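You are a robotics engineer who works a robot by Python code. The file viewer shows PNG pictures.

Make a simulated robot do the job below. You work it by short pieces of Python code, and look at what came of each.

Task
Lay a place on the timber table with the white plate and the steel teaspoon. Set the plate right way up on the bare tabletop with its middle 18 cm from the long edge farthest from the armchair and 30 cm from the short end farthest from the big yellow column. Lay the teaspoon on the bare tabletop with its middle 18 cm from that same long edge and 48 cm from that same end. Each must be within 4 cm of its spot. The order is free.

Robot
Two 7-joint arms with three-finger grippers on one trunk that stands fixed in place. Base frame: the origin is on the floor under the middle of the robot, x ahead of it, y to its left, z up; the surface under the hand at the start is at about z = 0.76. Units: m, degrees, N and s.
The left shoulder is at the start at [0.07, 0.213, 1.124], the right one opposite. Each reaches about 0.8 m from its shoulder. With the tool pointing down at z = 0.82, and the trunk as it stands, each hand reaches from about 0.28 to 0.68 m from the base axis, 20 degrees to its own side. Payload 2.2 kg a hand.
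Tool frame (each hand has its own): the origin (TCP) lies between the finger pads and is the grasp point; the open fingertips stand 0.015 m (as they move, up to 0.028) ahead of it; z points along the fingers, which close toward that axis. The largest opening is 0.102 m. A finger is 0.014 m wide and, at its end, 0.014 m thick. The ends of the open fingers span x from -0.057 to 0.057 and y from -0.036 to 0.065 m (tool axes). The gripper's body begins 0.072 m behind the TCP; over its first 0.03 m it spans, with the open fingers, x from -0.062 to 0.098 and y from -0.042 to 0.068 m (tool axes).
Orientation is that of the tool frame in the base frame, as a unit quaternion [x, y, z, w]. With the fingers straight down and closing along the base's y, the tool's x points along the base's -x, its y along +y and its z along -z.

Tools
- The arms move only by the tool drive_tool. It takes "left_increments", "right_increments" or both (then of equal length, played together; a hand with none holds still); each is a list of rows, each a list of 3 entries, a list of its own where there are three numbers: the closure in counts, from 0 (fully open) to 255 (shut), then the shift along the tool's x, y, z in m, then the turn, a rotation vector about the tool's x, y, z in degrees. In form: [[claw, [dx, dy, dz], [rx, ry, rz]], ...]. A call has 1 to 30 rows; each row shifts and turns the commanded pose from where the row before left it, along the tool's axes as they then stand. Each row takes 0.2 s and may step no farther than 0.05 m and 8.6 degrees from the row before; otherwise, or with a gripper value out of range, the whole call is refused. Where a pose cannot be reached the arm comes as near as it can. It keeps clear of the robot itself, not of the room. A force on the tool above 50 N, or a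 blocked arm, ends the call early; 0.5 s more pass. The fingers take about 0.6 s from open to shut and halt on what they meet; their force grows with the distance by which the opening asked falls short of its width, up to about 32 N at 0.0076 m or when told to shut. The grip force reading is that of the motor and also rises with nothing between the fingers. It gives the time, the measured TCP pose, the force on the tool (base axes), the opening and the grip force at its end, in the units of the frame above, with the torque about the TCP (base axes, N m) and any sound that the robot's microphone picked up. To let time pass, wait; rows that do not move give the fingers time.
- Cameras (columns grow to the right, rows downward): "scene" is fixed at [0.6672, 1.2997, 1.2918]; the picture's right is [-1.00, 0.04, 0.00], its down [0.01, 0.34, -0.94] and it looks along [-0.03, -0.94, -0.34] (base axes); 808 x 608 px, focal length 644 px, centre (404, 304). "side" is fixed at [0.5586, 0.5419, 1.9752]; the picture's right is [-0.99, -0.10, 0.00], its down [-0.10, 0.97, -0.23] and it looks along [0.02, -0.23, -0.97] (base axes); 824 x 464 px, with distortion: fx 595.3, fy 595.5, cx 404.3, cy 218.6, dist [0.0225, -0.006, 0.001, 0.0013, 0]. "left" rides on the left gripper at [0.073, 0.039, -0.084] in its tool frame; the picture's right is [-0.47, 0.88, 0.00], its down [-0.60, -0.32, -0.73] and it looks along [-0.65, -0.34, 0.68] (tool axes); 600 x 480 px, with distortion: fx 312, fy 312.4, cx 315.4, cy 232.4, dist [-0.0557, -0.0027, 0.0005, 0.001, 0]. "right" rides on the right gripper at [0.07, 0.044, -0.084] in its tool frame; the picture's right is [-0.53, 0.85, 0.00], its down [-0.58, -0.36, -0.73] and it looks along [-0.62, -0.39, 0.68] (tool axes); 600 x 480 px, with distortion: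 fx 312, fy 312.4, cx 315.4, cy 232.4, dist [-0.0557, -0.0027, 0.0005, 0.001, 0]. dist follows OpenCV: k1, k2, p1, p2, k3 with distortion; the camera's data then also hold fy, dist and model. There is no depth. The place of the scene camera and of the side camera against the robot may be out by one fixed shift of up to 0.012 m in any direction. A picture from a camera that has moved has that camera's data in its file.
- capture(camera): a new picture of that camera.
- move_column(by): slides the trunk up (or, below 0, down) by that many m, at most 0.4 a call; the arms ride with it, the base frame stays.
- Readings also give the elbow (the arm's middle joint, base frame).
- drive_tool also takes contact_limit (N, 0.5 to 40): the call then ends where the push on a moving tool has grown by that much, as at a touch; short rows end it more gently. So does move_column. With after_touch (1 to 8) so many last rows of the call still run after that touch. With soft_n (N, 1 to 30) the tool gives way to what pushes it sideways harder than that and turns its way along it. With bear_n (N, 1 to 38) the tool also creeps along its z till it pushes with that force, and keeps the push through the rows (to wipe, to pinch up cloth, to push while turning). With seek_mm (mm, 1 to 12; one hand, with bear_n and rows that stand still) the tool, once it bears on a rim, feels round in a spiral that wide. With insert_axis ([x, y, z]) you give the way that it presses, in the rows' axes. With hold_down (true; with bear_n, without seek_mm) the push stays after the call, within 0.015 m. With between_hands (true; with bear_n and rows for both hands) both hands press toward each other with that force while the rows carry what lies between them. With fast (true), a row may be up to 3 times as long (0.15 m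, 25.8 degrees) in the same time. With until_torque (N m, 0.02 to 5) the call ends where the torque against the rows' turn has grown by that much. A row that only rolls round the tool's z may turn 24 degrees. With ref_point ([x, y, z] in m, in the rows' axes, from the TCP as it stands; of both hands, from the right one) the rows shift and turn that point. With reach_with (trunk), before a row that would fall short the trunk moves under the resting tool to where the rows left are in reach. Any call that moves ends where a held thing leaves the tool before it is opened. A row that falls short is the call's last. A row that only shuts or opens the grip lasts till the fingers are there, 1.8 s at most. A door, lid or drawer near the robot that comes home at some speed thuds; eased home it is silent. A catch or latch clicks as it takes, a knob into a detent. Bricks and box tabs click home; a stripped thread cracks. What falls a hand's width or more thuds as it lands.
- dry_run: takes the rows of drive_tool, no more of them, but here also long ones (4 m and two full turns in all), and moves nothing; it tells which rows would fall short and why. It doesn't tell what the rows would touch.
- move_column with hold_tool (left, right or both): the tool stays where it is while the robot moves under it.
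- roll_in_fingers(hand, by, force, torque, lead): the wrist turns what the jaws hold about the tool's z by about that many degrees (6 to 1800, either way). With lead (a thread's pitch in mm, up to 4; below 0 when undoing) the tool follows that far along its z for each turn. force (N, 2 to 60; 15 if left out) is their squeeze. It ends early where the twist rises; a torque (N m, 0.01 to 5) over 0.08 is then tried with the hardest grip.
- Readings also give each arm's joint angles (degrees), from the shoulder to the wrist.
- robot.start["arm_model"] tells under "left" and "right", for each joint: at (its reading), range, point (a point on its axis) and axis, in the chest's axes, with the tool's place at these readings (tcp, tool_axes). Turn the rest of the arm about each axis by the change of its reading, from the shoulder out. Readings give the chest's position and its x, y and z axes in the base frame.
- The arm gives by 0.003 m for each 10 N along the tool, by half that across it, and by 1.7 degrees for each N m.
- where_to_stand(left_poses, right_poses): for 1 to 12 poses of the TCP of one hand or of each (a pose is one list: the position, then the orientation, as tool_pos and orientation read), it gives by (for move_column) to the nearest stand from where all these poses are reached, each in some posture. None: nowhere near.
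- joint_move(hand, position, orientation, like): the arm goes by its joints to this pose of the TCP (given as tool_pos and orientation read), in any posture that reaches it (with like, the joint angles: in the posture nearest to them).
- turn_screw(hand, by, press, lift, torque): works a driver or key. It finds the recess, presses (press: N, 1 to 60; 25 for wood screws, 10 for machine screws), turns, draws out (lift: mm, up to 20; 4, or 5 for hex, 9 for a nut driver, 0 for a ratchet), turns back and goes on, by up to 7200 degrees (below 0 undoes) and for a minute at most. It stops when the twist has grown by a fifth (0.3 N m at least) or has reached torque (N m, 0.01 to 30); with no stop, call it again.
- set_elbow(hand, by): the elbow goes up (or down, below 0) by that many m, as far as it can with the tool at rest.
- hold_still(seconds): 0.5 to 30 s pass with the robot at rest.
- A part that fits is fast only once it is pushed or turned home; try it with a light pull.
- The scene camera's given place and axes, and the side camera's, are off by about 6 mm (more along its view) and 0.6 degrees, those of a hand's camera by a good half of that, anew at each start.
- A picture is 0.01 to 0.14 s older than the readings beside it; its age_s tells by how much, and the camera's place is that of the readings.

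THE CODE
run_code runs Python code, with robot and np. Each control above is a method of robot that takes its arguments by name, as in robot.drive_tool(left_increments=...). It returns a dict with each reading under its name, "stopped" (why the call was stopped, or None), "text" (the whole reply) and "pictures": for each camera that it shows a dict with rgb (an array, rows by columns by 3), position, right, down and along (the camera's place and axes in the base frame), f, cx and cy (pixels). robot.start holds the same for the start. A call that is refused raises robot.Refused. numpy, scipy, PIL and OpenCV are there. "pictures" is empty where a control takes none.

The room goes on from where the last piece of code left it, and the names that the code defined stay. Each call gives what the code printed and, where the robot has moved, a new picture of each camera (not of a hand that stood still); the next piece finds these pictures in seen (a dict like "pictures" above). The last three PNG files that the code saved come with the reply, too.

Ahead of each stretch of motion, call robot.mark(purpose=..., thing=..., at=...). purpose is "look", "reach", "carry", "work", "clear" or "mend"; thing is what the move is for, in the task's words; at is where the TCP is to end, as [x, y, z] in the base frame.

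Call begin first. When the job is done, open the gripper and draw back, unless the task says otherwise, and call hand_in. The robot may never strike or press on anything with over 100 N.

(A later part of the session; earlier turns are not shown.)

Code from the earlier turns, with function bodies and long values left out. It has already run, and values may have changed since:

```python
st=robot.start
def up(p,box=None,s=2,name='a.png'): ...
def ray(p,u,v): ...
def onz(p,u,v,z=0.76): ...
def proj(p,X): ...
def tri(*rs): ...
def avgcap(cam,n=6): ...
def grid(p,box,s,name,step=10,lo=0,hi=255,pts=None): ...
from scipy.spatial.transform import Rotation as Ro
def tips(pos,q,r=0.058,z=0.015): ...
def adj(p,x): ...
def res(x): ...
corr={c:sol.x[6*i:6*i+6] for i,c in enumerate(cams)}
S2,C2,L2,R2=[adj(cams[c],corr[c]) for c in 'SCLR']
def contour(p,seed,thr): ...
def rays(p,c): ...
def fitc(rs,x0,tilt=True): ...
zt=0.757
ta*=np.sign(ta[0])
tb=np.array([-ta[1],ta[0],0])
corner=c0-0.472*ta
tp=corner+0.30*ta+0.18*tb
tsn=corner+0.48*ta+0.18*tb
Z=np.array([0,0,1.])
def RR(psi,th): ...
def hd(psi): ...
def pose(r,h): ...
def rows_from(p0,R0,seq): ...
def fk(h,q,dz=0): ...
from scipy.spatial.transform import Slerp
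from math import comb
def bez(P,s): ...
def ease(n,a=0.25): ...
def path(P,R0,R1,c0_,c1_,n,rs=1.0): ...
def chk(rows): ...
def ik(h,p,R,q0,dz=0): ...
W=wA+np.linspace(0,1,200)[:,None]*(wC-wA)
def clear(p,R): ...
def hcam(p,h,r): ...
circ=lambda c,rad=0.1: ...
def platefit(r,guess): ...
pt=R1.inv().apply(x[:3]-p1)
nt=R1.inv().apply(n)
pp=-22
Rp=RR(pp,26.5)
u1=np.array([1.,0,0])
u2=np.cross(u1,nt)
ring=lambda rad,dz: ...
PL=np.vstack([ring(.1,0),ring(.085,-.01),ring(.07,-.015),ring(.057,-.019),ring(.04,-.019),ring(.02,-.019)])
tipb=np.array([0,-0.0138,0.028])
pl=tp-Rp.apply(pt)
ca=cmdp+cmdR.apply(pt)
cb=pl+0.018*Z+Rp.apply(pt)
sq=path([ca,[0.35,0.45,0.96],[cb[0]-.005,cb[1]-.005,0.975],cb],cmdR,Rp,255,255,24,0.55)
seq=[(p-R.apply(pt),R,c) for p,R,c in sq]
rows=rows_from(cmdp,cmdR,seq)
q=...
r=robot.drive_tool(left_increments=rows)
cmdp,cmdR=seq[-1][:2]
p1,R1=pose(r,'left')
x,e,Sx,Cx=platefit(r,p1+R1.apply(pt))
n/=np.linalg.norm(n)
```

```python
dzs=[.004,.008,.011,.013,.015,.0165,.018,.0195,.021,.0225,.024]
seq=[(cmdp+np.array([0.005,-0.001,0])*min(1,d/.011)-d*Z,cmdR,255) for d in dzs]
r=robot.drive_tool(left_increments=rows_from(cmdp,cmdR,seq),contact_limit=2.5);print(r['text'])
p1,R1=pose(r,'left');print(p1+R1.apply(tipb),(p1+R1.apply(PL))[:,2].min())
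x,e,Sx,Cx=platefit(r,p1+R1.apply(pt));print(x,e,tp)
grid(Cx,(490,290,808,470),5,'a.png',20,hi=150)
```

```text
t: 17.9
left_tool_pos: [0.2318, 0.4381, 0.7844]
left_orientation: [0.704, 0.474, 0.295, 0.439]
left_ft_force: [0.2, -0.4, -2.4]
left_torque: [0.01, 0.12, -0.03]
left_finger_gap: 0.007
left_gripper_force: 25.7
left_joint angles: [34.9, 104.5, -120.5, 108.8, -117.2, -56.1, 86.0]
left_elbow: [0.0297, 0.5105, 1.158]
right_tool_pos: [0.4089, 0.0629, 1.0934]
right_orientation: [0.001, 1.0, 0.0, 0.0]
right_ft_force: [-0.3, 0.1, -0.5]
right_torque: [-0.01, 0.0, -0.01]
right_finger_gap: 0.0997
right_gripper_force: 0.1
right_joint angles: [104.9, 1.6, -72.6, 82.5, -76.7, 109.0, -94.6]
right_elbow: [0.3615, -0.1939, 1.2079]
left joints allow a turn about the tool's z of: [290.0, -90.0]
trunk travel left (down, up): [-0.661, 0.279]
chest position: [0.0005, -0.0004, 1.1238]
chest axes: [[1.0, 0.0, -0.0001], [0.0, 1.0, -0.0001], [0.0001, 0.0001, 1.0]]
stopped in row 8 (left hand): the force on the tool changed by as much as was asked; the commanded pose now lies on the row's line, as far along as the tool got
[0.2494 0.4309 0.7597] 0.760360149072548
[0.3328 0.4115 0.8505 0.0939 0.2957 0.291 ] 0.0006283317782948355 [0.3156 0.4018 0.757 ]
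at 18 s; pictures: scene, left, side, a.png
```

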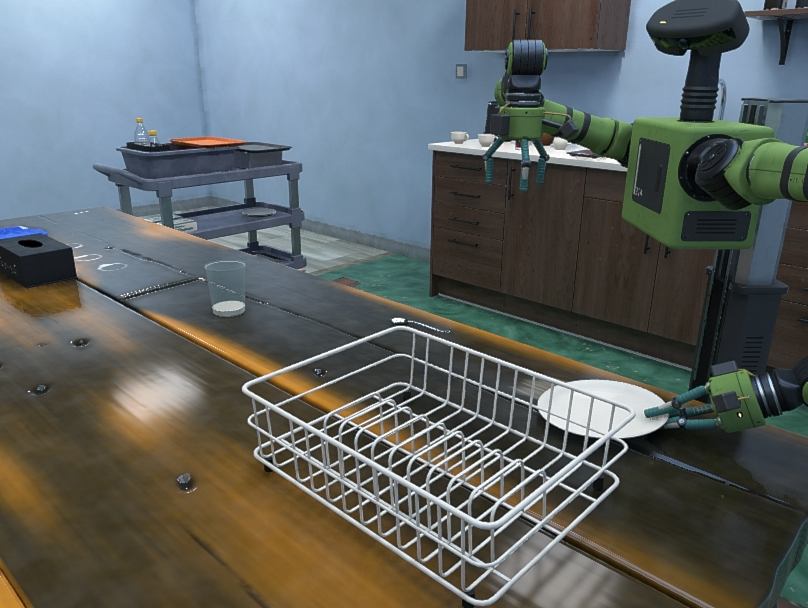

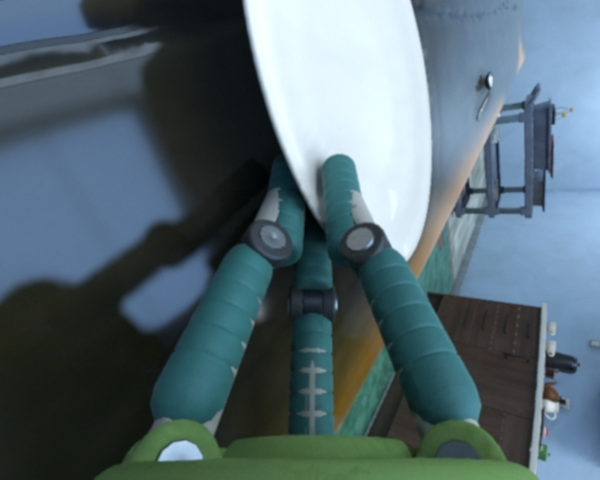

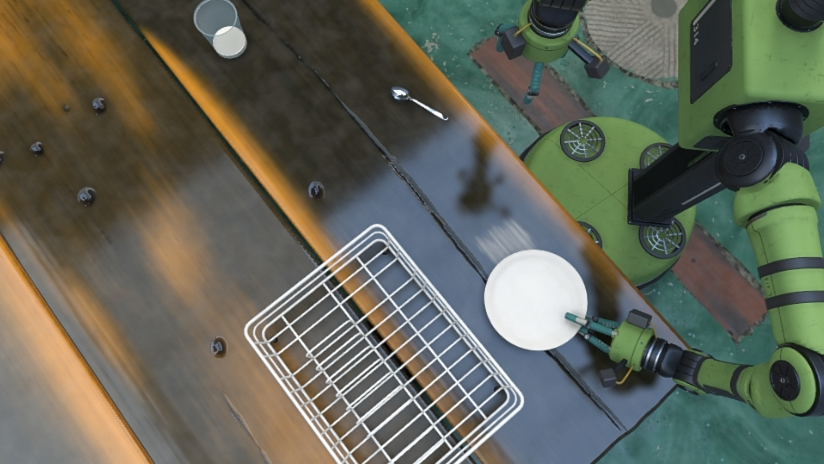

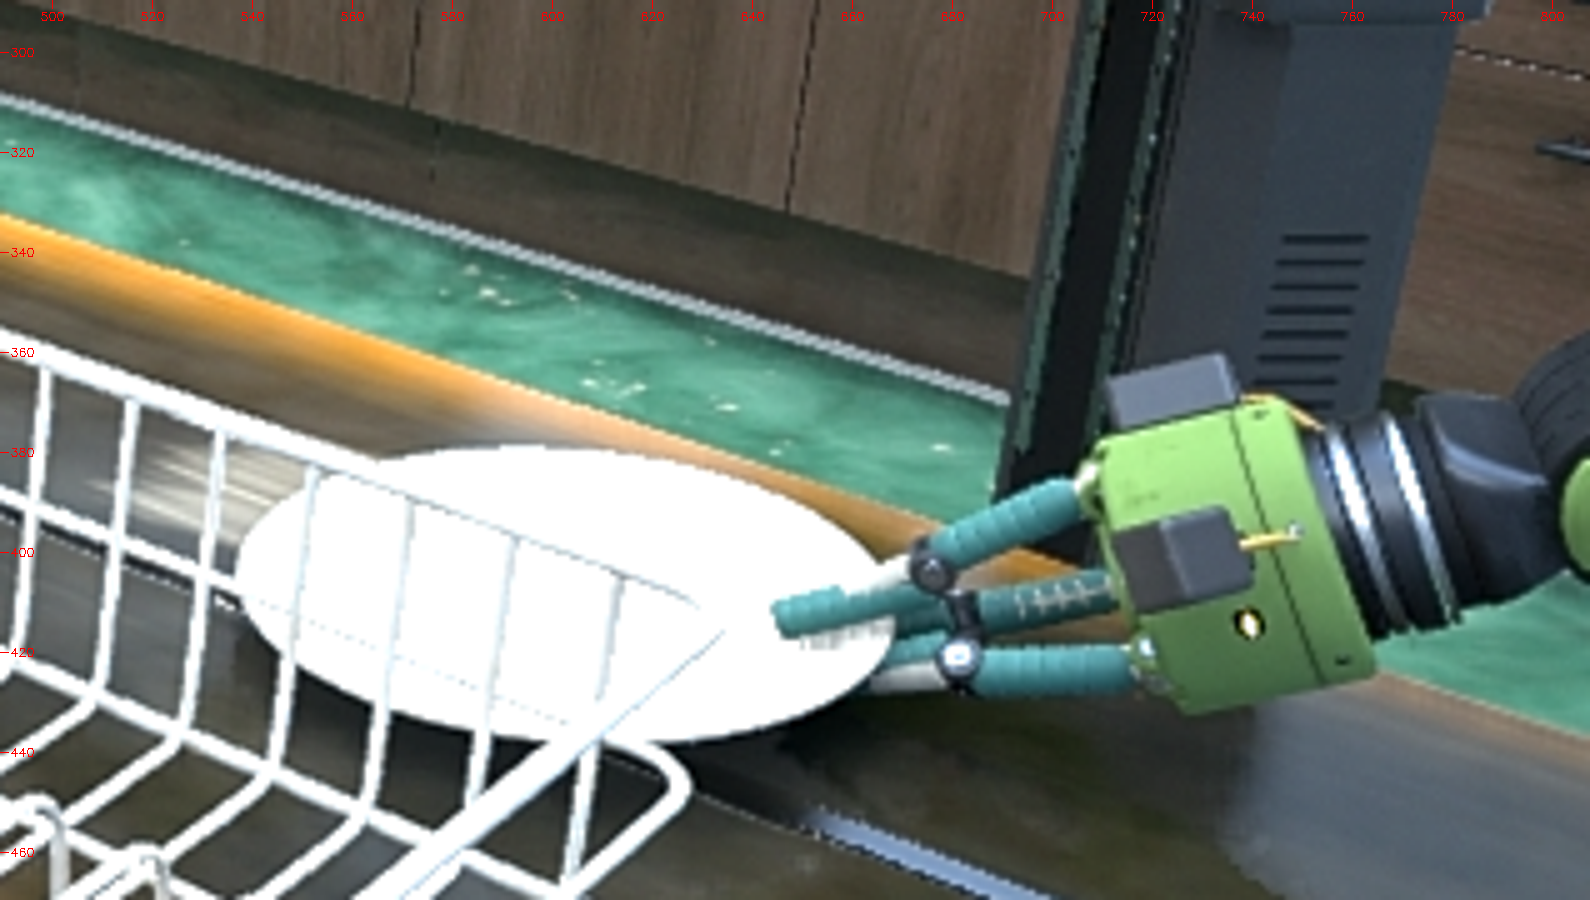

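```python
rr=lambda c:0.007+0.051*(1-c/255)
def tz(c):
    s=(rr(c)+0.008-0.030)/0.056;return 0.028-0.056*(1-np.sqrt(1-s*s))
low=lambda c:np.array([0,-0.5*rr(c)-0.007,tz(c)])
p1,R1=pose(r,'left');seq=[]
for i,c in enumerate([222,205,185,160,135,110,85,60,40,20,0,0,0]):
    dz=-(R1.apply(low(c)-low(232)))[2];back=[0,0,0,.001,.002,.003,.004,.005,.007,.010,.015,.021,.025][i]
    seq.append((p1+(dz+(0.001 if i>10 else 0))*Z-back*hd(pp),R1,c))
rows=rows_from(p1,R1,seq);d=robot.dry_run(left_increments=rows)['text'];print(d,seq[-1][0])
if 'every row' in d:
    robot.mark(purpose='clear',thing='white plate',at=seq[-1][0].tolist())
    r=robot.drive_tool(left_increments=rows);print(r['text'])
```

```text
every row is in reach [0.2086 0.4475 0.8009]
t: 21.1
left_tool_pos: [0.2077, 0.4443, 0.8007]
left_orientation: [0.705, 0.478, 0.293, 0.434]
left_ft_force: [0.1, 0.6, -0.1]
left_torque: [-0.01, -0.02, -0.01]
left_finger_gap: 0.0994
left_gripper_force: 0.0
left_joint angles: [32.5, 108.6, -120.8, 109.9, -120.0, -58.5, 87.6]
left_elbow: [0.0204, 0.5058, 1.1776]
right_tool_pos: [0.4088, 0.0629, 1.0935]
right_orientation: [0.001, 1.0, 0.0, 0.0]
right_ft_force: [0.3, -0.5, 0.9]
right_torque: [-0.01, -0.03, 0.02]
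right_finger_gap: 0.0997
right_gripper_force: 0.0
right_joint angles: [104.9, 1.6, -72.6, 82.5, -76.7, 109.0, -94.6]
right_elbow: [0.3615, -0.1939, 1.2079]
left joints allow a turn about the tool's z of: [290.0, -80.0]
trunk travel left (down, up): [-0.661, 0.279]
chest position: [0.0003, -0.0005, 1.1238]
chest axes: [[1.0, 0.0, -0.0001], [0.0, 1.0, 0.0], [0.0001, 0.0, 1.0]]
at 21 s; pictures: scene, left, side
```

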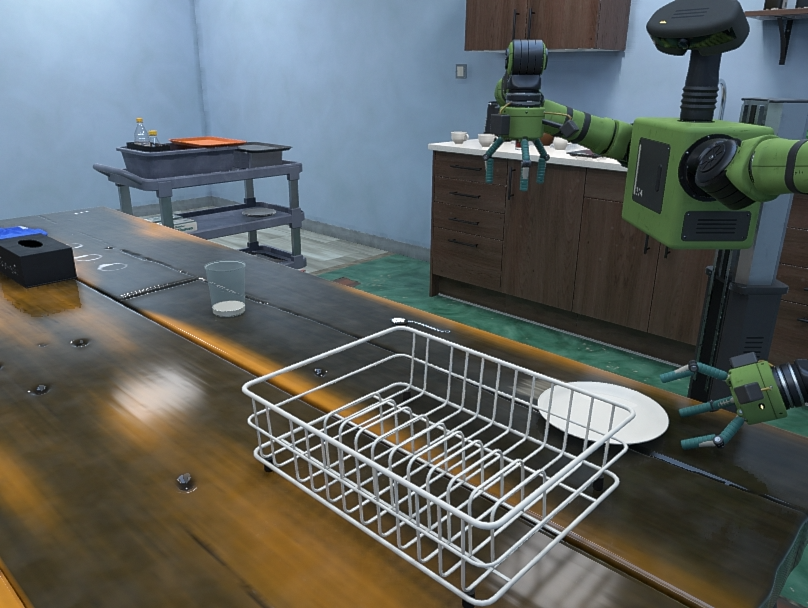

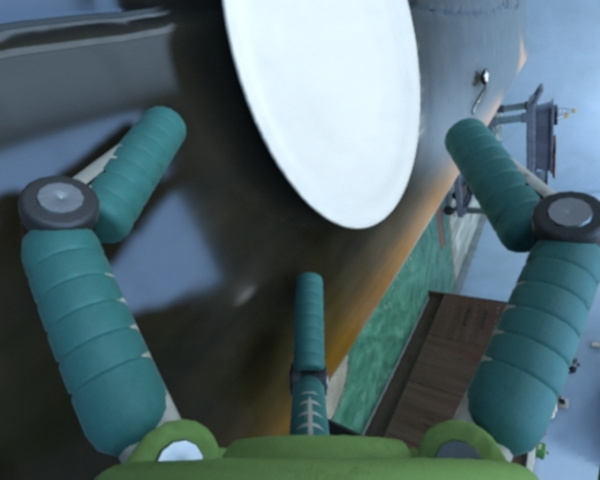

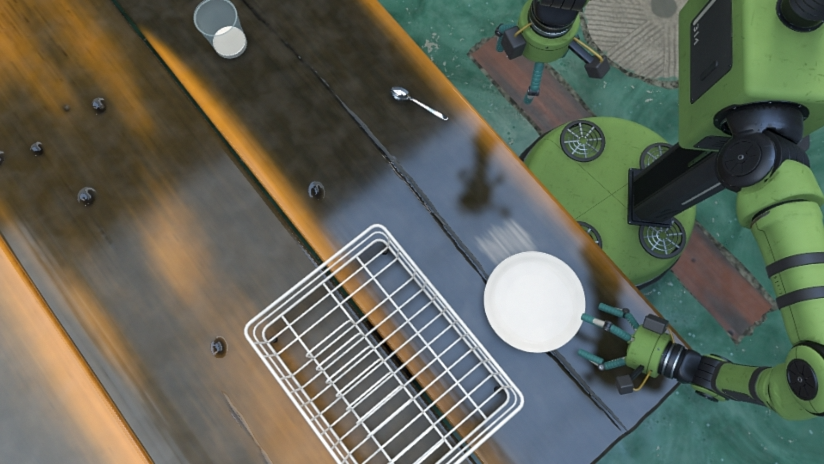

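```python
Sx=adj(avgcap('side',3),corr['S']);Lx=hcam(avgcap('left',3),'left',r)
x,e=fitc(rays(Sx,contour(Sx,(535,300),170))+rays(Lx,(lambda c:c[c[:,1]>3])(contour(Lx,(330,100),170))),[.316,.4,.778,.1,0,0],False)
print(x,e,(x[:3]-corner)@ta,(x[:3]-corner)@tb)
sA=onz(R2,338.3,109.3,0.760);sB=onz(R2,346.3,190,0.768);sN=onz(R2,345,166,0.770);print(sA,sB,sN,np.linalg.norm(sB-sA))
su=(sB-sA)*[1,1,0];su/=np.linalg.norm(su);sh=np.degrees(np.arctan2(su[1],su[0]));sn=np.cross(Z,su);print(sh)
for uv in[(449.5,331),(441.5,331),(434,328.7),(426,325.7),(418.5,323),(412,321),(408,320.7),(398,320),(390,319)]:
    o,d=ray(C2,*uv);X=o+d*((sA-o)@sn)/(d@sn);print(round((X-sA)@su,4),round(X[2],4))
RS=lambda h,lean:RR(h+90,90)*Ro.from_rotvec([0,-lean,0],degrees=True)
print(RS(sh,8).apply([0,0,1]))
pR,RRt=pose(r,'right')
for lean in(4,7,10,13):
    Ra,Rb=RS(sh,lean),RS(45,lean)
    ga=sA+0.064*su;ga[2]=0.762;ga=ga-Ra.apply([0,0,.028]);gb=tsn-0.005*tb;gb[2]=0.762;gb=gb-Rb.apply([0,0,.028])
    seq=[(ga+.05*Z,Ra,170),(ga,Ra,170),(ga+.05*Z,Ra,255),(gb+.04*Z,Rb,255),(gb,Rb,255)]
    print(lean,robot.dry_run(right_increments=rows_from(pR,RRt,seq))['text'],robot.where_to_stand(right_poses=[list(p)+list(R.as_quat()) for p,R,c in seq])['text'])
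    for dz in(0,-.06,-.12):
        q=np.array(r['right_joint angles'])
        for p,R,c in seq:q,e=ik('right',p,R,q,dz)
        print('  ',dz,q.round(),round(e,1))
grid(Lx,(455,55,505,125),14,'a.png')
```

```text
[0.3187 0.4055 0.7812 0.0996 0.     0.    ] 0.0007446227373868808 0.29954901573250664 0.18485253904581878
[0.5211 0.0304 0.76  ] [ 0.6487 -0.0263  0.768 ] [ 0.6034 -0.0044  0.77  ] 0.13978658658295093
-23.95541291618517
0.0036 0.759
0.0216 0.7561
0.0388 0.7586
0.0574 0.7626
0.0749 0.7662
0.0901 0.7684
0.0996 0.7677
0.1233 0.7656
0.1425 0.765
[ 0.1272 -0.0565 -0.9903]
4 right hand would fall short: row 4, 5 (row 4: joint 2 at its end (1 is at the shoulder); short by 0.104 m and 24.0 degrees; no clear posture reaches the last pose from here; it does with the tool turned by [30.0, 0.0, 1.0] degrees about the base axes; with reach_with the robot looks for a place from which the rows are in reach) by: None
   0 [  71.  -22.  -90.   55. -112.   76. -146.] 57.8
   -0.06 [  80.  -22.  -90.   58. -103.   79. -145.] 54.0
   -0.12 [  89.  -22.  -90.   59.  -93.   81. -144.] 52.8
7 right hand would fall short: row 4, 5 (row 4: joint 2 at its end (1 is at the shoulder); short by 0.084 m and 19.0 degrees; no clear posture reaches the last pose from here; it does with the tool turned by [30.0, 0.0, 3.0] degrees about the base axes; with reach_with the robot looks for a place from which the rows are in reach) by: None
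   0 [  70.  -22.  -90.   56. -114.   75. -145.] 48.9
   -0.06 [  79.  -22.  -90.   59. -105.   78. -144.] 45.2
   -0.12 [  89.  -22.  -90.   60.  -95.   79. -143.] 44.0
10 right hand would fall short: row 4, 5 (row 4: joint 2 at its end (1 is at the shoulder); short by 0.065 m and 15.0 degrees; no clear posture reaches the last pose from here; it does with the tool turned by [30.0, 0.0, 4.0] degrees about the base axes; with reach_with the robot looks for a place from which the rows are in reach) by: None
   0 [  69.  -22.  -90.   57. -117.   74. -144.] 40.2
   -0.06 [  79.  -22.  -90.   60. -108.   77. -142.] 36.6
   -0.12 [  89.  -22.  -90.   61.  -98.   78. -141.] 35.4
13 right hand would fall short: row 4, 5 (row 4: joint 2 at its end (1 is at the shoulder); short by 0.048 m and 12.0 degrees; no clear posture reaches the last pose from here; it does with the tool turned by [15.0, 0.0, 2.0] degrees about the base axes; with reach_with the robot looks for a place from which the rows are in reach) by: None
   0 [  69.  -22.  -90.   58. -119.   72. -143.] 31.7
   -0.06 [  78.  -22.  -90.   61. -110.   75. -141.] 28.1
   -0.12 [  88.  -22.  -90.   62. -100.   77. -140.] 26.9
at 21 s; pictures: scene, side, a.png
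```

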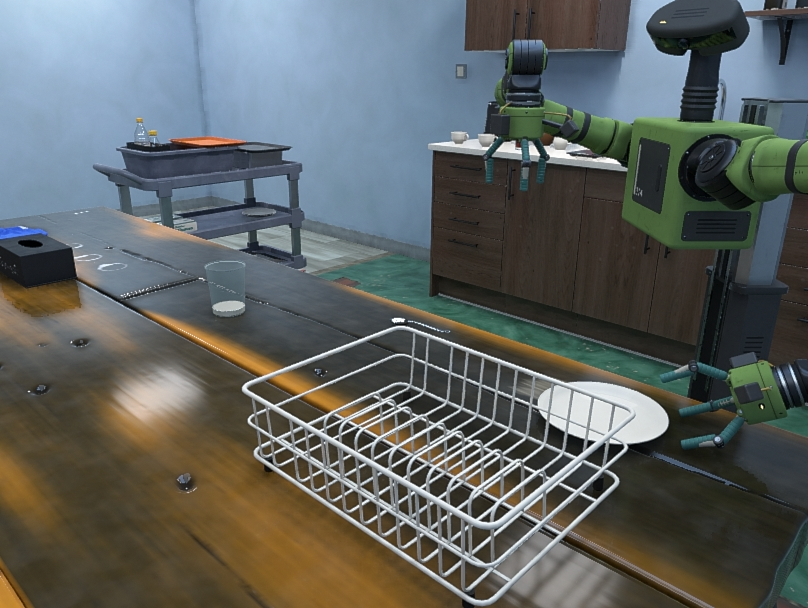

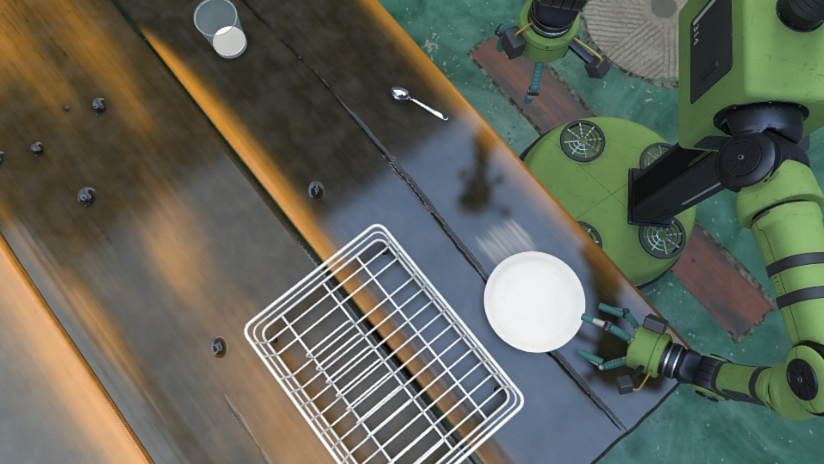

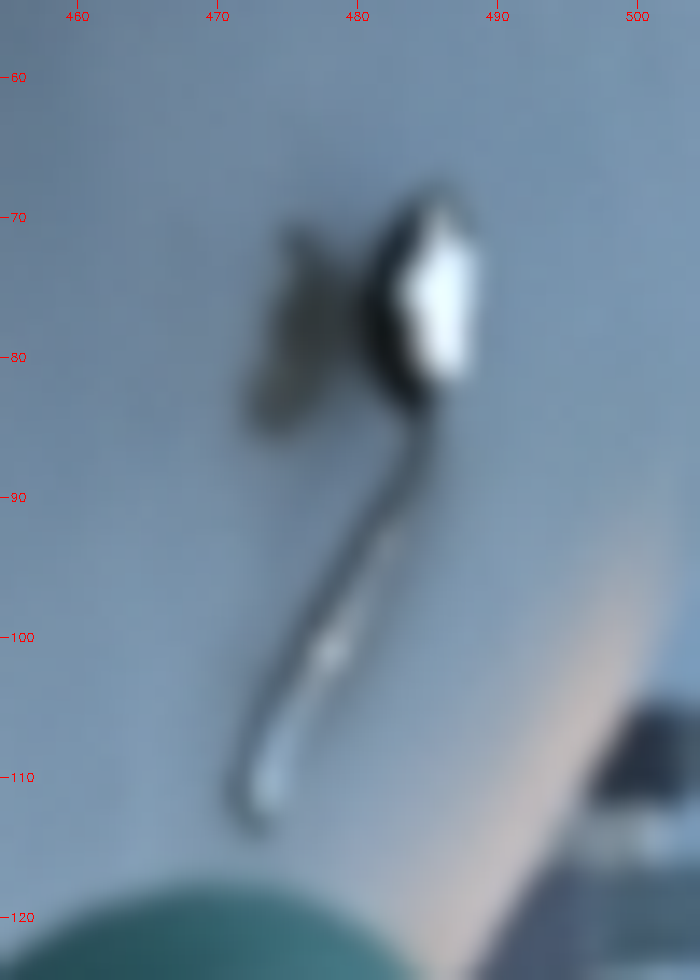

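```python
plc=x[:3].copy()
pL,RL=pose(r,'left');qL=np.array(r['left_joint angles'])
flip=Ro.from_rotvec([0,0,180],degrees=True)
for fl in(0,1):
  for lean in(6,9):
    Ra,Rb=RS(sh,lean),RS(45,lean)
    if fl:Ra,Rb=Ra*flip,Rb*flip
    ga=sA+0.072*su;ga[2]=0.762;ga=ga-Ra.apply([0,0,.028]);gb=tsn+0.002*tb;gb[2]=0.762;gb=gb-Rb.apply([0,0,.028])
    seq=[(pL+0.1*Z,RL,0),(ga+.06*Z,Ra,170),(ga,Ra,170),(ga+.05*Z,Ra,255),(gb+.04*Z,Rb,255),(gb,Rb,255),(gb+.12*Z,Rb,255)]
    print(fl,lean,robot.dry_run(left_increments=rows_from(pL,RL,seq))['text'],robot.where_to_stand(left_poses=[list(p)+list(R.as_quat()) for p,R,c in seq])['text'])
    sr=[(np.array([0.36,-0.25,1.09]),RRt,0)]*len(seq)
    print('  with right away:',robot.dry_run(left_increments=rows_from(pL,RL,seq),right_increments=rows_from(pR,RRt,sr))['text'])
    for q0 in([80,20,-90,50,-90,80,0],[80,20,-90,50,-90,80,160],[80,20,-90,50,90,-80,0]):
        q,e=ik('left',ga,Ra,np.array(q0,float));q2,e2=ik('left',gb,Rb,q);print('   ',q.round(),round(e,1),q2.round(),round(e2,1))
```

```text
0 6 left hand would fall short: row 2, 3, 4, 5, 6, 7 (row 2: joint 4 at its end (1 is at the shoulder); short by 0.491 m and 86.0 degrees; another posture of the arm reaches the last pose; with reach_with the robot looks for a place from which the rows are in reach) by: 0.0
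  with right away: left hand would fall short: row 2, 3, 4, 5, 6, 7 (row 2: joint 4 at its end (1 is at the shoulder); short by 0.489 m and 86.0 degrees; another posture of the arm reaches the last pose; with reach_with the robot looks for a place from which the rows are in reach)
    [  80.    3.  -98.   52.  -96.   72. -153.] 0.2 [  77.   59.  -97.  110. -109.   76.  -80.] 0.1
    [  78.  -18. -146.    3.  -34.   73.  171.] 42.2 [  68.   26. -146.    3.   -9.   80.  171.] 243.3
    [ 78.   3. -94.  51.  81. -74.  26.] 0.0 [ 73.  59. -92. 110.  70. -78.  99.] 0.1
0 9 left hand would fall short: row 2, 3, 4, 5, 6, 7 (row 2: joint 4 at its end (1 is at the shoulder); short by 0.487 m and 84.0 degrees; another posture of the arm reaches the last pose; with reach_with the robot looks for a place from which the rows are in reach) by: -0.1
  with right away: left hand would fall short: row 2, 3, 4, 5, 6, 7 (row 2: joint 4 at its end (1 is at the shoulder); short by 0.487 m and 83.0 degrees; another posture of the arm reaches the last pose; with reach_with the robot looks for a place from which the rows are in reach)
    [  81.    6. -100.   58.  -97.   68. -149.] 0.2 [  78.   58.  -99.  112. -113.   77.  -76.] 0.1
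    [  78.  -18. -146.    3.  -34.   71.  171.] 48.6 [  68.   26. -146.    3.   -9.   78.  171.] 250.7
    [ 78.   6. -94.  58.  77. -71.  30.] 0.0 [ 72.  59. -92. 112.  65. -80. 102.] 0.1
1 6 every row is in reach by: -0.1
  with right away: every row is in reach
    [ 78.   3. -94.  51. -99.  74.  26.] 0.0 [  73.   59.  -92.  110. -110.   78.   99.] 0.1
    [ 80.   3. -98.  51. -96.  72.  27.] 0.2 [  77.   59.  -97.  110. -109.   76.  100.] 0.1
    [  80.    3.  -98.   51.   84.  -72. -153.] 0.2 [ 77.  59. -97. 110.  71. -76. -80.] 0.1
1 9 every row is in reach by: -0.1
  with right away: every row is in reach
    [  78.    6.  -94.   58. -103.   71.   30.] 0.0 [  72.   59.  -92.  112. -115.   80.  102.] 0.1
    [ 80.   6. -99.  58. -98.  68.  31.] 0.1 [  77.   58.  -99.  112. -113.   77.  103.] 0.1
    [  80.    6. -100.   58.   83.  -68. -149.] 0.2 [ 78.  58. -99. 112.  67. -77. -77.] 0.1
at 21 s; pictures: scene, side
```

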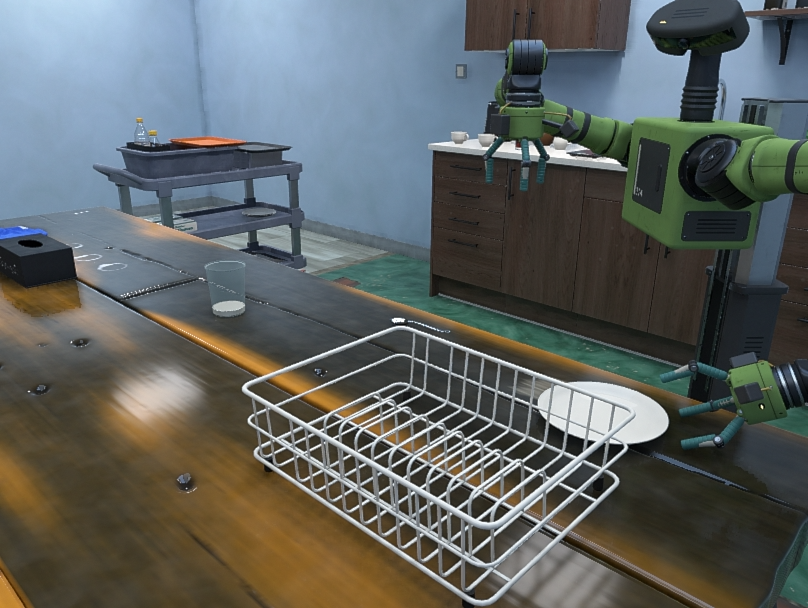

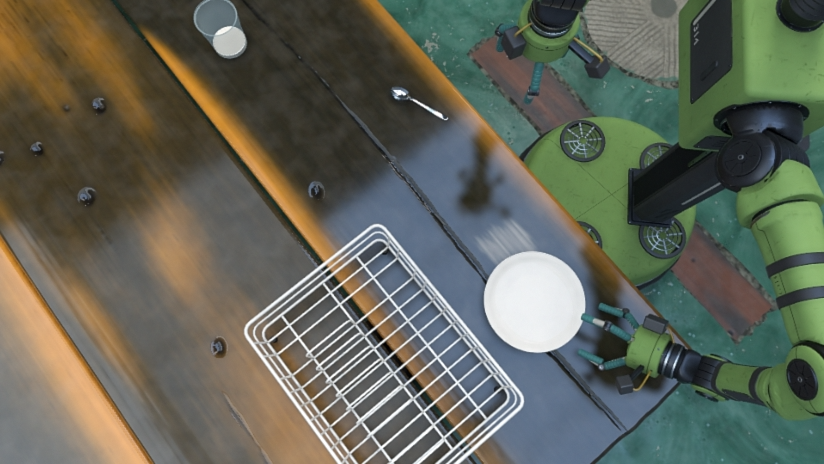

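```python
zt=0.7595
lean=6;Ra,Rb=RS(sh,lean)*flip,RS(45,lean)*flip
ga=sA+0.072*su;ga[2]=0.763;ga=ga-Ra.apply([0,0,.028]);prea=ga+0.045*Z
def handpts(c):
    P=[]
    for a in(90,210,330):
        d=hd(a);P+=[d*rr(c)+[0,0,tz(c)],d*(rr(c)+.012)+[0,0,tz(c)-.048]]
    for a in range(0,360,30):P+=[hd(a)*.042+[0,0,z] for z in(-.072,-.13,-.21)]
    P+=[[x,y,z] for x in(.055,.098) for y in(.02,.062) for z in(-.072,-.105)]+[[-.062,.03,-.075]]
    return np.array(P)
def report(seq):
    for p,R,c in seq:
        H=p+R.apply(handpts(c));d=np.hypot(np.maximum(0,np.linalg.norm(H[:,:2]-plc[:2],axis=1)-.1),np.maximum(0,H[:,2]-.781)).min()
        print(p,'minz %.3f plate %.3f rack %.3f'%(H[:,2].min(),d,np.linalg.norm(H[:,None]-W[None],axis=2).min()))
qe,e=ik('left',prea,Ra,np.array([80,5,-98,52,-98,74,27.]));print(qe,e)
q1,e=ik('left',pL+np.array([0.0,-0.03,0.13]),RL,qL);print(q1,e)
q2,e=ik('left',np.array([0.42,0.2,0.89]),Slerp([0,1],Ro.concatenate([RL,Ra]))(0.85),(qe*2+qL)/3);print(q2,e)
n=22;ss=ease(n,0.2);off=pL-fk('left',qL)[0];seq=[];Q=[]
for s in ss:
    q=bez([qL,q1,q2,qe],s);p,R,J=fk('left',q);seq.append((p+off*(1-s),R,160*np.clip((s-.2)/.6,0,1)));Q.append(q)
report(seq);rows=rows_from(pL,RL,seq);print(chk(rows));print(np.array(Q).round())
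```

```text
[ 83.6812   4.7186 -94.8753  55.9353 -95.1042  76.7224  28.2128] 0.006350554107489751
[  20.9544  134.9155 -106.0209  131.545  -126.5856  -55.7638   96.6285] 0.03787242973057177
[ 91.7181  63.7561 -97.7618 125.7956 -97.0109  70.3435  51.3158] 0.05075745661786282
[0.2074 0.4443 0.8032] minz 0.771 plate 0.026 rack 0.142
[0.2073 0.4439 0.8098] minz 0.777 plate 0.026 rack 0.143
[0.2093 0.4418 0.8179] minz 0.785 plate 0.023 rack 0.143
[0.2158 0.4367 0.8236] minz 0.791 plate 0.018 rack 0.139
[0.2287 0.4275 0.8226] minz 0.790 plate 0.009 rack 0.129
[0.2462 0.4154 0.8146] minz 0.781 plate 0.000 rack 0.117
[0.2676 0.4004 0.8019] minz 0.768 plate 0.000 rack 0.108
[0.2925 0.3825 0.787 ] minz 0.752 plate 0.000 rack 0.100
[0.3204 0.3618 0.7725] minz 0.737 plate 0.000 rack 0.093
[0.3508 0.3387 0.7606] minz 0.724 plate 0.000 rack 0.089
[0.3832 0.3136 0.753 ] minz 0.716 plate 0.000 rack 0.084
[0.4166 0.287  0.7511] minz 0.713 plate 0.002 rack 0.079
[0.4501 0.2591 0.7555] minz 0.718 plate 0.026 rack 0.078
[0.4826 0.2296 0.7661] minz 0.729 plate 0.076 rack 0.085
[0.5126 0.1979 0.7816] minz 0.746 plate 0.129 rack 0.104
[0.5386 0.1631 0.7998] minz 0.765 plate 0.183 rack 0.124
[0.5593 0.1247 0.8177] minz 0.785 plate 0.234 rack 0.148
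[0.5737 0.0836 0.8315] minz 0.800 plate 0.278 rack 0.182
[0.5808 0.0484 0.8376] minz 0.807 plate 0.311 rack 0.217
[0.5835 0.0228 0.8381] minz 0.808 plate 0.334 rack 0.243
[0.5842 0.0074 0.8366] minz 0.807 plate 0.346 rack 0.258
[0.5843 0.0024 0.8358] minz 0.806 plate 0.351 rack 0.263
(np.float64(0.04715418351581936), np.float64(10.11234121360121))
[[  32.  109. -121.  110. -120.  -58.   88.]
 [  32.  110. -120.  112. -120.  -58.   88.]
 [  31.  112. -118.  113. -121.  -57.   89.]
 [  31.  114. -116.  116. -121.  -54.   89.]
 [  33.  114. -114.  118. -121.  -49.   88.]
 [  35.  113. -112.  120. -120.  -42.   87.]
 [  38.  111. -110.  121. -119.  -34.   84.]
 [  42.  107. -108.  121. -117.  -24.   82.]
 [  47.  102. -107.  121. -115.  -14.   78.]
 [  52.   96. -105.  119. -113.   -3.   74.]
 [  57.   89. -103.  117. -111.    8.   70.]
 [  62.   81. -102.  114. -108.   19.   65.]
 [  67.   72. -101.  110. -106.   30.   61.]
 [  72.   63. -100.  105. -104.   40.   56.]
 [  76.   54.  -98.  100. -102.   50.   51.]
 [  79.   44.  -98.   93. -100.   58.   46.]
 [  82.   33.  -97.   85.  -98.   66.   41.]
 [  84.   23.  -96.   76.  -97.   71.   36.]
 [  84.   15.  -95.   67.  -96.   74.   32.]
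 [  84.    9.  -95.   61.  -95.   76.   30.]
 [  84.    6.  -95.   57.  -95.   77.   29.]
 [  84.    5.  -95.   56.  -95.   77.   28.]]
at 21 s; pictures: none, as the robot has not moved
```

```python
n=22
PP=[pL,pL+[-0.005,0,0.13],[0.36,0.22,0.93],prea+[-0.02,0.02,0.06],prea]
sd=np.linspace(0,1,400);B=np.array([bez(PP,s) for s in sd]);al=np.r_[0,np.cumsum(np.linalg.norm(np.diff(B,axis=0),axis=1))];al/=al[-1]
sl=Slerp([0,1],Ro.concatenate([RL,Ra]));seq=[]
for s in ease(n,0.2):
    seq.append((bez(PP,np.interp(s,al,sd)),sl(np.clip((s-0.02)/0.96,0,1)),160*np.clip((s-.2)/.6,0,1)))
report(seq);rows=rows_from(pL,RL,seq);print(chk(rows))
away=np.array([0.39,-0.19,1.09]);Raway=Ro.from_rotvec([0,0,-35],degrees=True)*RRt
sr=path([pR,[0.43,-0.07,1.09],away],RRt,Raway,0,0,14);sr+= [sr[-1]]*(n-14);rrows=rows_from(pR,RRt,sr)
q=qL.copy();qr=np.array(r['right_joint angles'])
def skel(h,q):
    p,R,J=fk(h,q);K=[J[1],J[3],J[5],p];return np.vstack([np.linspace(a,b,12) for a,b in zip(K,K[1:])])
for (p,R,c),(p2,R2_,c2) in zip(seq,sr):
    q,e=ik('left',p,R,q);qr,e2=ik('right',p2,R2_,qr)
    print(q.round(),round(e,1),fk('left',q)[2][3],round(e2,1),np.linalg.norm(skel('left',q)[:,None]-skel('right',qr)[None],axis=2).min().round(3))
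print(qr,fk('right',qr)[2][3])
print(robot.dry_run(left_increments=rows,right_increments=rrows)['text'])
```

```text
[0.2076 0.4442 0.8049] minz 0.772 plate 0.026 rack 0.142
[0.2081 0.4428 0.8172] minz 0.784 plate 0.024 rack 0.143
[0.2118 0.4366 0.8367] minz 0.802 plate 0.030 rack 0.144
[0.2224 0.4211 0.8587] minz 0.822 plate 0.048 rack 0.144
[0.2403 0.3963 0.8775] minz 0.839 plate 0.060 rack 0.147
[0.261  0.3688 0.8899] minz 0.850 plate 0.070 rack 0.159
[0.2829 0.3406 0.8981] minz 0.857 plate 0.077 rack 0.165
[0.3055 0.3122 0.9033] minz 0.862 plate 0.084 rack 0.170
[0.3285 0.2839 0.9064] minz 0.865 plate 0.092 rack 0.176
[0.3519 0.2558 0.9078] minz 0.866 plate 0.105 rack 0.181
[0.3756 0.2278 0.9077] minz 0.867 plate 0.122 rack 0.187
[0.3995 0.2001 0.9064] minz 0.866 plate 0.144 rack 0.192
[0.4236 0.1726 0.9039] minz 0.865 plate 0.169 rack 0.197
[0.4479 0.1455 0.9002] minz 0.863 plate 0.193 rack 0.202
[0.4724 0.1186 0.8953] minz 0.859 plate 0.220 rack 0.208
[0.4969 0.0921 0.8891] minz 0.854 plate 0.249 rack 0.217
[0.5215 0.0662 0.8811] minz 0.848 plate 0.278 rack 0.225
[0.5454 0.0414 0.8708] minz 0.839 plate 0.306 rack 0.236
[0.5643 0.0222 0.8596] minz 0.829 plate 0.329 rack 0.248
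[0.5767 0.0098 0.8485] minz 0.818 plate 0.343 rack 0.258
[0.5828 0.0038 0.8395] minz 0.809 plate 0.349 rack 0.263
[0.5843 0.0024 0.8358] minz 0.806 plate 0.351 rack 0.263
(np.float64(0.03663492499911458), np.float64(6.20865546544004))
[  32.  109. -120.  111. -120.  -58.   88.] 0.0 [0.0162 0.506  1.1806] 0.0 0.373
[  32.  112. -118.  113. -122.  -57.   89.] 0.0 [0.0108 0.5022 1.1933] 0.0 0.379
[  29.  117. -114.  117. -125.  -53.   90.] 0.0 [0.0042 0.4944 1.2158] 0.0 0.389
[  27.  122. -107.  123. -128.  -47.   90.] 0.0 [-0.0002  0.4837  1.2413] 0.0 0.403
[  25.  126.  -99.  130. -129.  -38.   90.] 0.0 [-0.0013  0.4734  1.262 ] 0.0 0.417
[  25.  128.  -91.  136. -129.  -29.   90.] 0.0 [0.0004 0.468  1.2726] 0.0 0.427
[  25.  128.  -81.  141. -129.  -18.   90.] 0.0 [0.0058 0.4687 1.2736] 0.0 0.427
[  21.  125.  -69.  143. -129.   -9.   93.] 4.6 [0.0249 0.4753 1.2692] 0.0 0.427
[  10.  123.  -51.  143. -129.   -2.   98.] 10.4 [0.0621 0.4794 1.2684] 0.0 0.427
[  -3.  122.  -30.  143. -127.    6.  101.] 8.7 [0.103  0.4777 1.2677] 0.0 0.427
[ -18.  123.  -10.  143. -125.   14.  104.] 0.0 [0.1443 0.4696 1.2669] 0.0 0.427
[ -30.  132.    5.  139. -122.   14.  107.] 0.0 [0.1968 0.4344 1.2872] 0.0 0.419
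[ -36.  146.   11.  133. -116.    9.  106.] 0.1 [0.2407 0.3774 1.3123] 0.0 0.403
[-44. 146.  24. 125. -90.  19.  80.] 0.2 [0.2665 0.3723 1.2901] 0.0 0.381
[-54. 146.  38. 117. -83.  32.  69.] 0.0 [0.2938 0.3673 1.257 ] 0.0 0.356
[-65. 146.  52. 109. -83.  44.  62.] 8.9 [0.3151 0.3632 1.2187] 0.0 0.337
[-65. 146.  53. 107. -81.  46.  54.] 49.1 [0.315  0.363  1.2191] 0.0 0.338
[-65. 146.  53. 106. -80.  46.  48.] 89.2 [0.315  0.3628 1.2193] 0.0 0.34
[-65. 146.  53. 105. -80.  46.  44.] 121.9 [0.315  0.3629 1.2193] 0.0 0.342
[-65. 146.  53. 105. -81.  46.  41.] 145.0 [0.315  0.363  1.2191] 0.0 0.344
[-65. 146.  52. 105. -81.  45.  40.] 156.0 [0.3151 0.3632 1.2188] 0.0 0.346
[-65. 146.  52. 106. -81.  44.  40.] 159.1 [0.3151 0.3632 1.2186] 0.0 0.347
[102.2532  47.7813 -68.6819 113.1035 -68.978  113.9139 -73.4891] [ 0.2847 -0.4187  1.1813]
left hand would fall short: row 9, 10, 18, 19, 20, 21, 22 (row 9: joint 4 at its end (1 is at the shoulder); short by 0.036 m and 6.0 degrees; another posture of the arm reaches the last pose; with reach_with the robot looks for a place from which the rows are in reach)
at 21 s; pictures: scene, side
```

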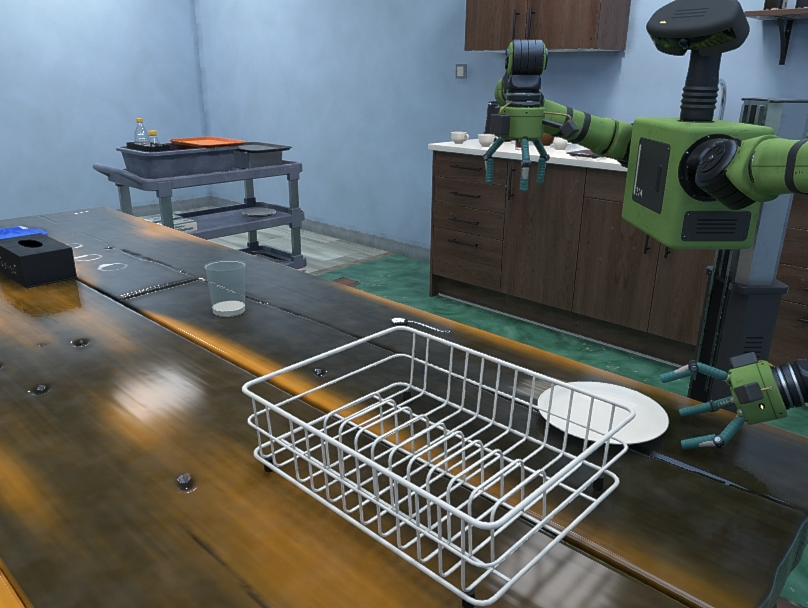

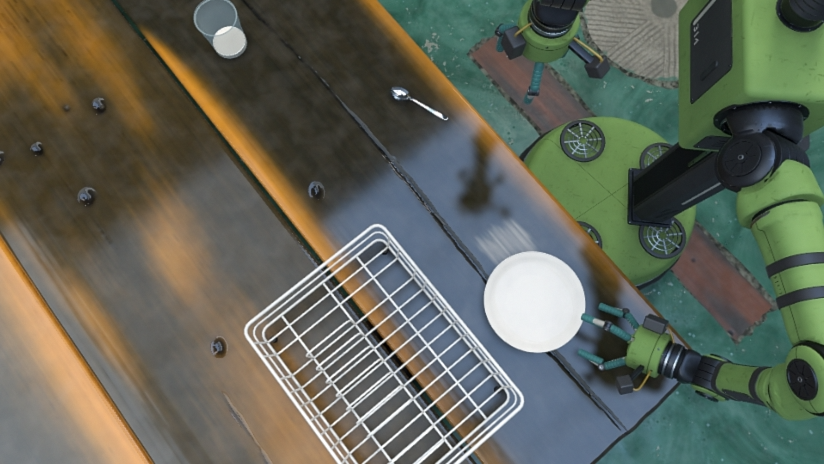

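```python
m=st['arm_model']['left'];MP=np.array(m['point']);MA=np.array(m['axis']);MA/=np.linalg.norm(MA,axis=1)[:,None];MAT=np.array(m['at']);MR=np.array(m['range']);MT=np.array(m['tool_axes']).T;Mt=np.array(m['tcp'])
KK=[np.array([[0,-a[2],a[1]],[a[2],0,-a[0]],[-a[1],a[0],0]]) for a in MA];K2=[k@k for k in KK];I3=np.eye(3)
def fkj(q):
    R=I3;t=np.array([-0.0005,0,1.1238]);P=np.zeros((7,3));A=np.zeros((7,3));an=np.radians(q-MAT)
    for i in range(7):
        P[i]=R@MP[i]+t;A[i]=R@MA[i];Ri=I3+np.sin(an[i])*KK[i]+(1-np.cos(an[i]))*K2[i];t=t+R@(MP[i]-Ri@MP[i]);R=R@Ri
    p=R@Mt+t;return p,R@MT,np.vstack([np.cross(A,p-P).T,0.3*A.T])
def track(seq,q):
    Q=[]
    for p,R,c in seq:
        Rm=R.as_matrix()
        for it in range(4):
            a,b,J=fkj(q);E_=Rm@b.T;e=np.r_[p-a,0.15*np.array([E_[2,1]-E_[1,2],E_[0,2]-E_[2,0],E_[1,0]-E_[0,1]])]
            q=q+np.degrees(J.T@np.linalg.solve(J@J.T+1e-5*np.eye(6),e))*(0.5 if it==0 else 1)
        Q.append(q)
    return np.array(Q)
dR=RR(sh-90,90).inv()*Ra;d0=RR(-22,26.5).inv()*RL
def mk(v,n=22):
    PP=[pL,pL+[v[0],v[1],v[2]],[v[3],v[4],v[5]],prea+[-0.02,0.03,0.05],prea]
    B=sum(comb(4,i)*((1-sd)**(4-i)*sd**i)[:,None]*np.array(PP[i]) for i in range(5));al=np.r_[0,np.cumsum(np.linalg.norm(np.diff(B,axis=0),axis=1))];al/=al[-1];seq=[]
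    for s in ease(n,0.2):
        u=np.clip((s-0.02)/0.98,0,1);a=1-(1-u)**v[6];b=1-(1-u)**v[7]
        R=RR(-22+(sh-90+22)*a,26.5+63.5*b)*Ro.from_rotvec(dR.as_rotvec()*u+d0.as_rotvec()*(1-u)+np.array([0,np.radians(v[8])*4*u*(1-u),0]))
        seq.append((bez(PP,np.interp(s,al,sd)),R,160*np.clip((s-.2)/.6,0,1)))
    return seq
HP={}
def cost(v,show=False):
    seq=mk(v);Q=track(seq,qL.copy());dq=np.diff(np.vstack([qL,Q]),axis=0);c_=(dq**2).sum()/1000
    c_+=np.maximum(0,Q[:,3]-130).sum()*.2+np.maximum(0,Q[:,1]-125).sum()*.1+np.maximum(0,np.maximum(Q-MR[:,1]+8,MR[:,0]+8-Q)).sum()
    for i,(p,R,c) in enumerate(seq):
        if c not in HP:HP[c]=handpts(c)
        H=p+R.apply(HP[c]);d=np.hypot(np.maximum(0,np.linalg.norm(H[:,:2]-plc[:2],axis=1)-.1),np.maximum(0,H[:,2]-.781)).min();dr=np.linalg.norm(H[:,None]-W[None,::5],axis=2).min()
        c_+=300*max(0,(0.02 if i<3 else 0.04)-d)+300*max(0,0.075-dr)+300*max(0,(0.80 if i>3 else .77)-H[:,2].min())
    a,b=chk(rows_from(pL,RL,seq));c_+=max(0,b-9)+100*a
    return c_
rng=np.random.default_rng(0);v=np.array([0,0,0.12,0.42,0.36,0.89,1.5,1.5,0]);sg=np.array([.01,.015,.015,.03,.03,.02,.2,.2,5]);best=cost(v);print(best)
import time;t0=time.time()
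while time.time()-t0<25:
    w=v+sg*rng.normal(size=9)*rng.choice([.3,1]);w[6:8]=np.maximum(w[6:8],1);c=cost(w)
    if c<best:v,best=w,c
print(v,best)
seq=mk(v,24);report(seq);print(track(seq,qL.copy()).round());rows=rows_from(pL,RL,seq);print(chk(rows))
away=np.array([0.41,-0.19,1.05])
sr=path([pR,[0.43,-0.07,1.08],away],RRt,Raway,0,0,14);sr+= [sr[-1]]*(len(seq)-14);rrows=rows_from(pR,RRt,sr)
print(robot.dry_run(left_increments=rows,right_increments=rrows)['text'])
```

```text
806.3959108991169
[ 0.0028 -0.0059  0.1379  0.454   0.5123  0.8448  1.5835  1.     32.3842] 7.46588766073098
[0.2078 0.4442 0.8043] minz 0.772 plate 0.025 rack 0.142
[0.2091 0.444  0.815 ] minz 0.782 plate 0.024 rack 0.142
[0.2146 0.4442 0.8321] minz 0.798 plate 0.029 rack 0.140
[0.2301 0.4442 0.8517] minz 0.815 plate 0.036 rack 0.135
[0.2582 0.4407 0.8668] minz 0.828 plate 0.047 rack 0.117
[0.2905 0.431  0.8742] minz 0.833 plate 0.052 rack 0.102
[0.3215 0.4161 0.8771] minz 0.833 plate 0.052 rack 0.088
[0.3504 0.3972 0.8777] minz 0.832 plate 0.051 rack 0.081
[0.3771 0.3752 0.8771] minz 0.831 plate 0.050 rack 0.078
[0.4016 0.3509 0.8759] minz 0.829 plate 0.048 rack 0.080
[0.4242 0.3248 0.8745] minz 0.828 plate 0.054 rack 0.084
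[0.4451 0.2973 0.8729] minz 0.827 plate 0.074 rack 0.090
[0.4644 0.2687 0.8712] minz 0.826 plate 0.089 rack 0.098
[0.4823 0.2391 0.8695] minz 0.826 plate 0.113 rack 0.108
[0.4988 0.2088 0.8677] minz 0.826 plate 0.142 rack 0.121
[0.5142 0.1779 0.8658] minz 0.826 plate 0.173 rack 0.134
[0.5286 0.1465 0.8636] minz 0.825 plate 0.202 rack 0.152
[0.5419 0.1147 0.8612] minz 0.824 plate 0.233 rack 0.167
[0.5544 0.0826 0.858 ] minz 0.822 plate 0.267 rack 0.187
[0.5654 0.0525 0.854 ] minz 0.820 plate 0.300 rack 0.213
[0.5736 0.0292 0.8493] minz 0.817 plate 0.323 rack 0.235
[0.5795 0.0131 0.8439] minz 0.813 plate 0.340 rack 0.252
[0.5831 0.0045 0.8385] minz 0.808 plate 0.348 rack 0.261
[0.5843 0.0024 0.8358] minz 0.806 plate 0.351 rack 0.263
[[  32.  109. -121.  111. -120.  -58.   87.]
 [  32.  112. -119.  113. -121.  -57.   89.]
 [  31.  116. -115.  116. -123.  -53.   89.]
 [  29.  121. -108.  120. -124.  -46.   91.]
 [  29.  123. -100.  124. -124.  -38.   91.]
 [  30.  123.  -92.  126. -123.  -29.   90.]
 [  32.  121.  -86.  128. -121.  -19.   87.]
 [  35.  117.  -82.  129. -120.   -9.   83.]
 [  41.  111.  -80.  130. -120.    1.   79.]
 [  45.  105.  -78.  130. -122.   10.   78.]
 [  45.   99.  -74.  129. -122.   18.   75.]
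 [  46.   91.  -70.  128. -121.   26.   69.]
 [  49.   84.  -68.  126. -119.   34.   64.]
 [  52.   76.  -67.  123. -118.   42.   59.]
 [  55.   68.  -68.  120. -117.   49.   55.]
 [  59.   60.  -69.  115. -116.   56.   51.]
 [  63.   51.  -71.  110. -115.   62.   47.]
 [  67.   43.  -73.  103. -114.   68.   44.]
 [  70.   34.  -75.   94. -112.   73.   40.]
 [  73.   24.  -77.   84. -111.   78.   37.]
 [  75.   16.  -79.   74. -110.   81.   33.]
 [  76.   10.  -80.   65. -109.   83.   30.]
 [  77.    6.  -80.   58. -108.   84.   28.]
 [  77.    4.  -81.   56. -108.   84.   27.]]
(np.float64(0.034577612188919235), np.float64(6.43128340173519))
every row is in reach
at 21 s; pictures: scene, side
```

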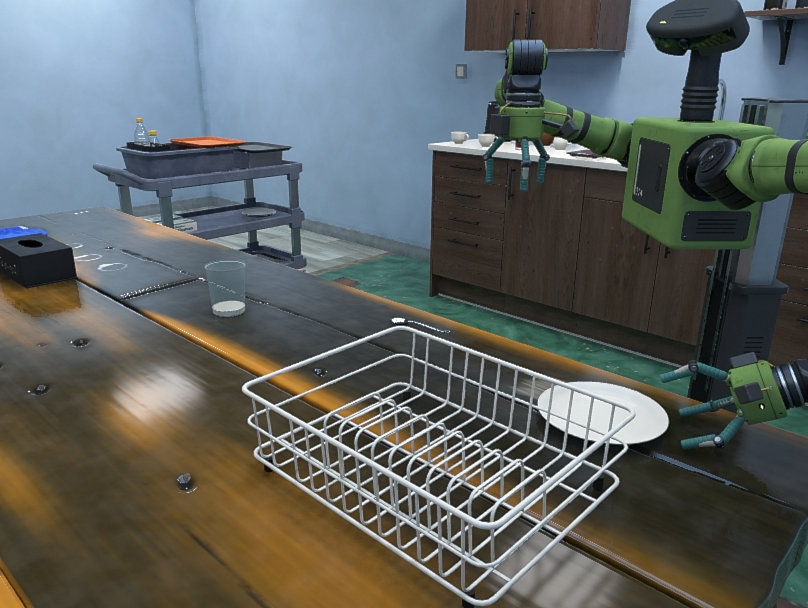

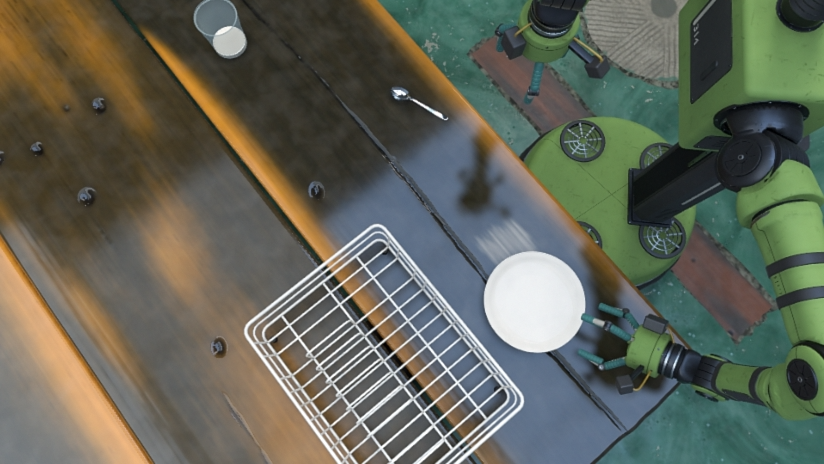

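```python
Raway=Ro.from_rotvec([0,0,30],degrees=True)*RRt
sr=path([pR,[0.43,-0.07,1.08],away],RRt,Raway,0,0,14);sr+= [sr[-1]]*(len(seq)-14);rrows=rows_from(pR,RRt,sr)
gb=tsn+0.002*tb;gb[2]=0.763;gb=gb-Rb.apply([0,0,.028])
more=[(ga,Ra,160),(ga+.05*Z,Ra,255),(gb+.04*Z,Rb,255),(gb,Rb,255),(gb+.12*Z,Rb,0)]
d=robot.dry_run(left_increments=rows_from(pL,RL,seq+more),right_increments=rows_from(pR,RRt,sr+[sr[-1]]*5))['text'];print(d)
if 'every row' in d:
    robot.mark(purpose='reach',thing='steel teaspoon',at=ga.tolist())
    r=robot.drive_tool(left_increments=rows,right_increments=rrows);print(r['text'],prea)
```

```text
every row is in reach
t: 26.2
left_tool_pos: [0.5837, 0.0025, 0.8402]
left_orientation: [0.976, -0.209, 0.052, 0.009]
left_ft_force: [0.6, -1.2, -0.6]
left_torque: [-0.02, 0.02, -0.02]
left_finger_gap: 0.0361
left_gripper_force: 0.0
left_joint angles: [75.8, 4.5, -78.0, 56.8, -110.6, 85.9, 26.5]
left_elbow: [0.369, 0.209, 1.0561]
right_tool_pos: [0.411, -0.1887, 1.048]
right_orientation: [-0.26, 0.966, 0.002, 0.001]
right_ft_force: [0.5, 0.0, 0.9]
right_torque: [0.03, -0.02, 0.02]
right_finger_gap: 0.0997
right_gripper_force: 0.0
right_joint angles: [106.7, 49.5, -83.2, 113.0, -72.0, 103.2, -143.8]
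right_elbow: [0.2732, -0.4233, 1.1896]
left joints allow a turn about the tool's z of: [200.0, -150.0]
right joints allow a turn about the tool's z of: [330.0, -30.0]
trunk travel left (down, up): [-0.661, 0.279]
chest position: [0.0003, -0.0006, 1.1241]
chest axes: [[1.0, 0.0, 0.0], [0.0, 1.0, 0.0001], [0.0, -0.0001, 1.0]] [0.5843 0.0024 0.8358]
at 26 s; pictures: scene, right, left, side
```

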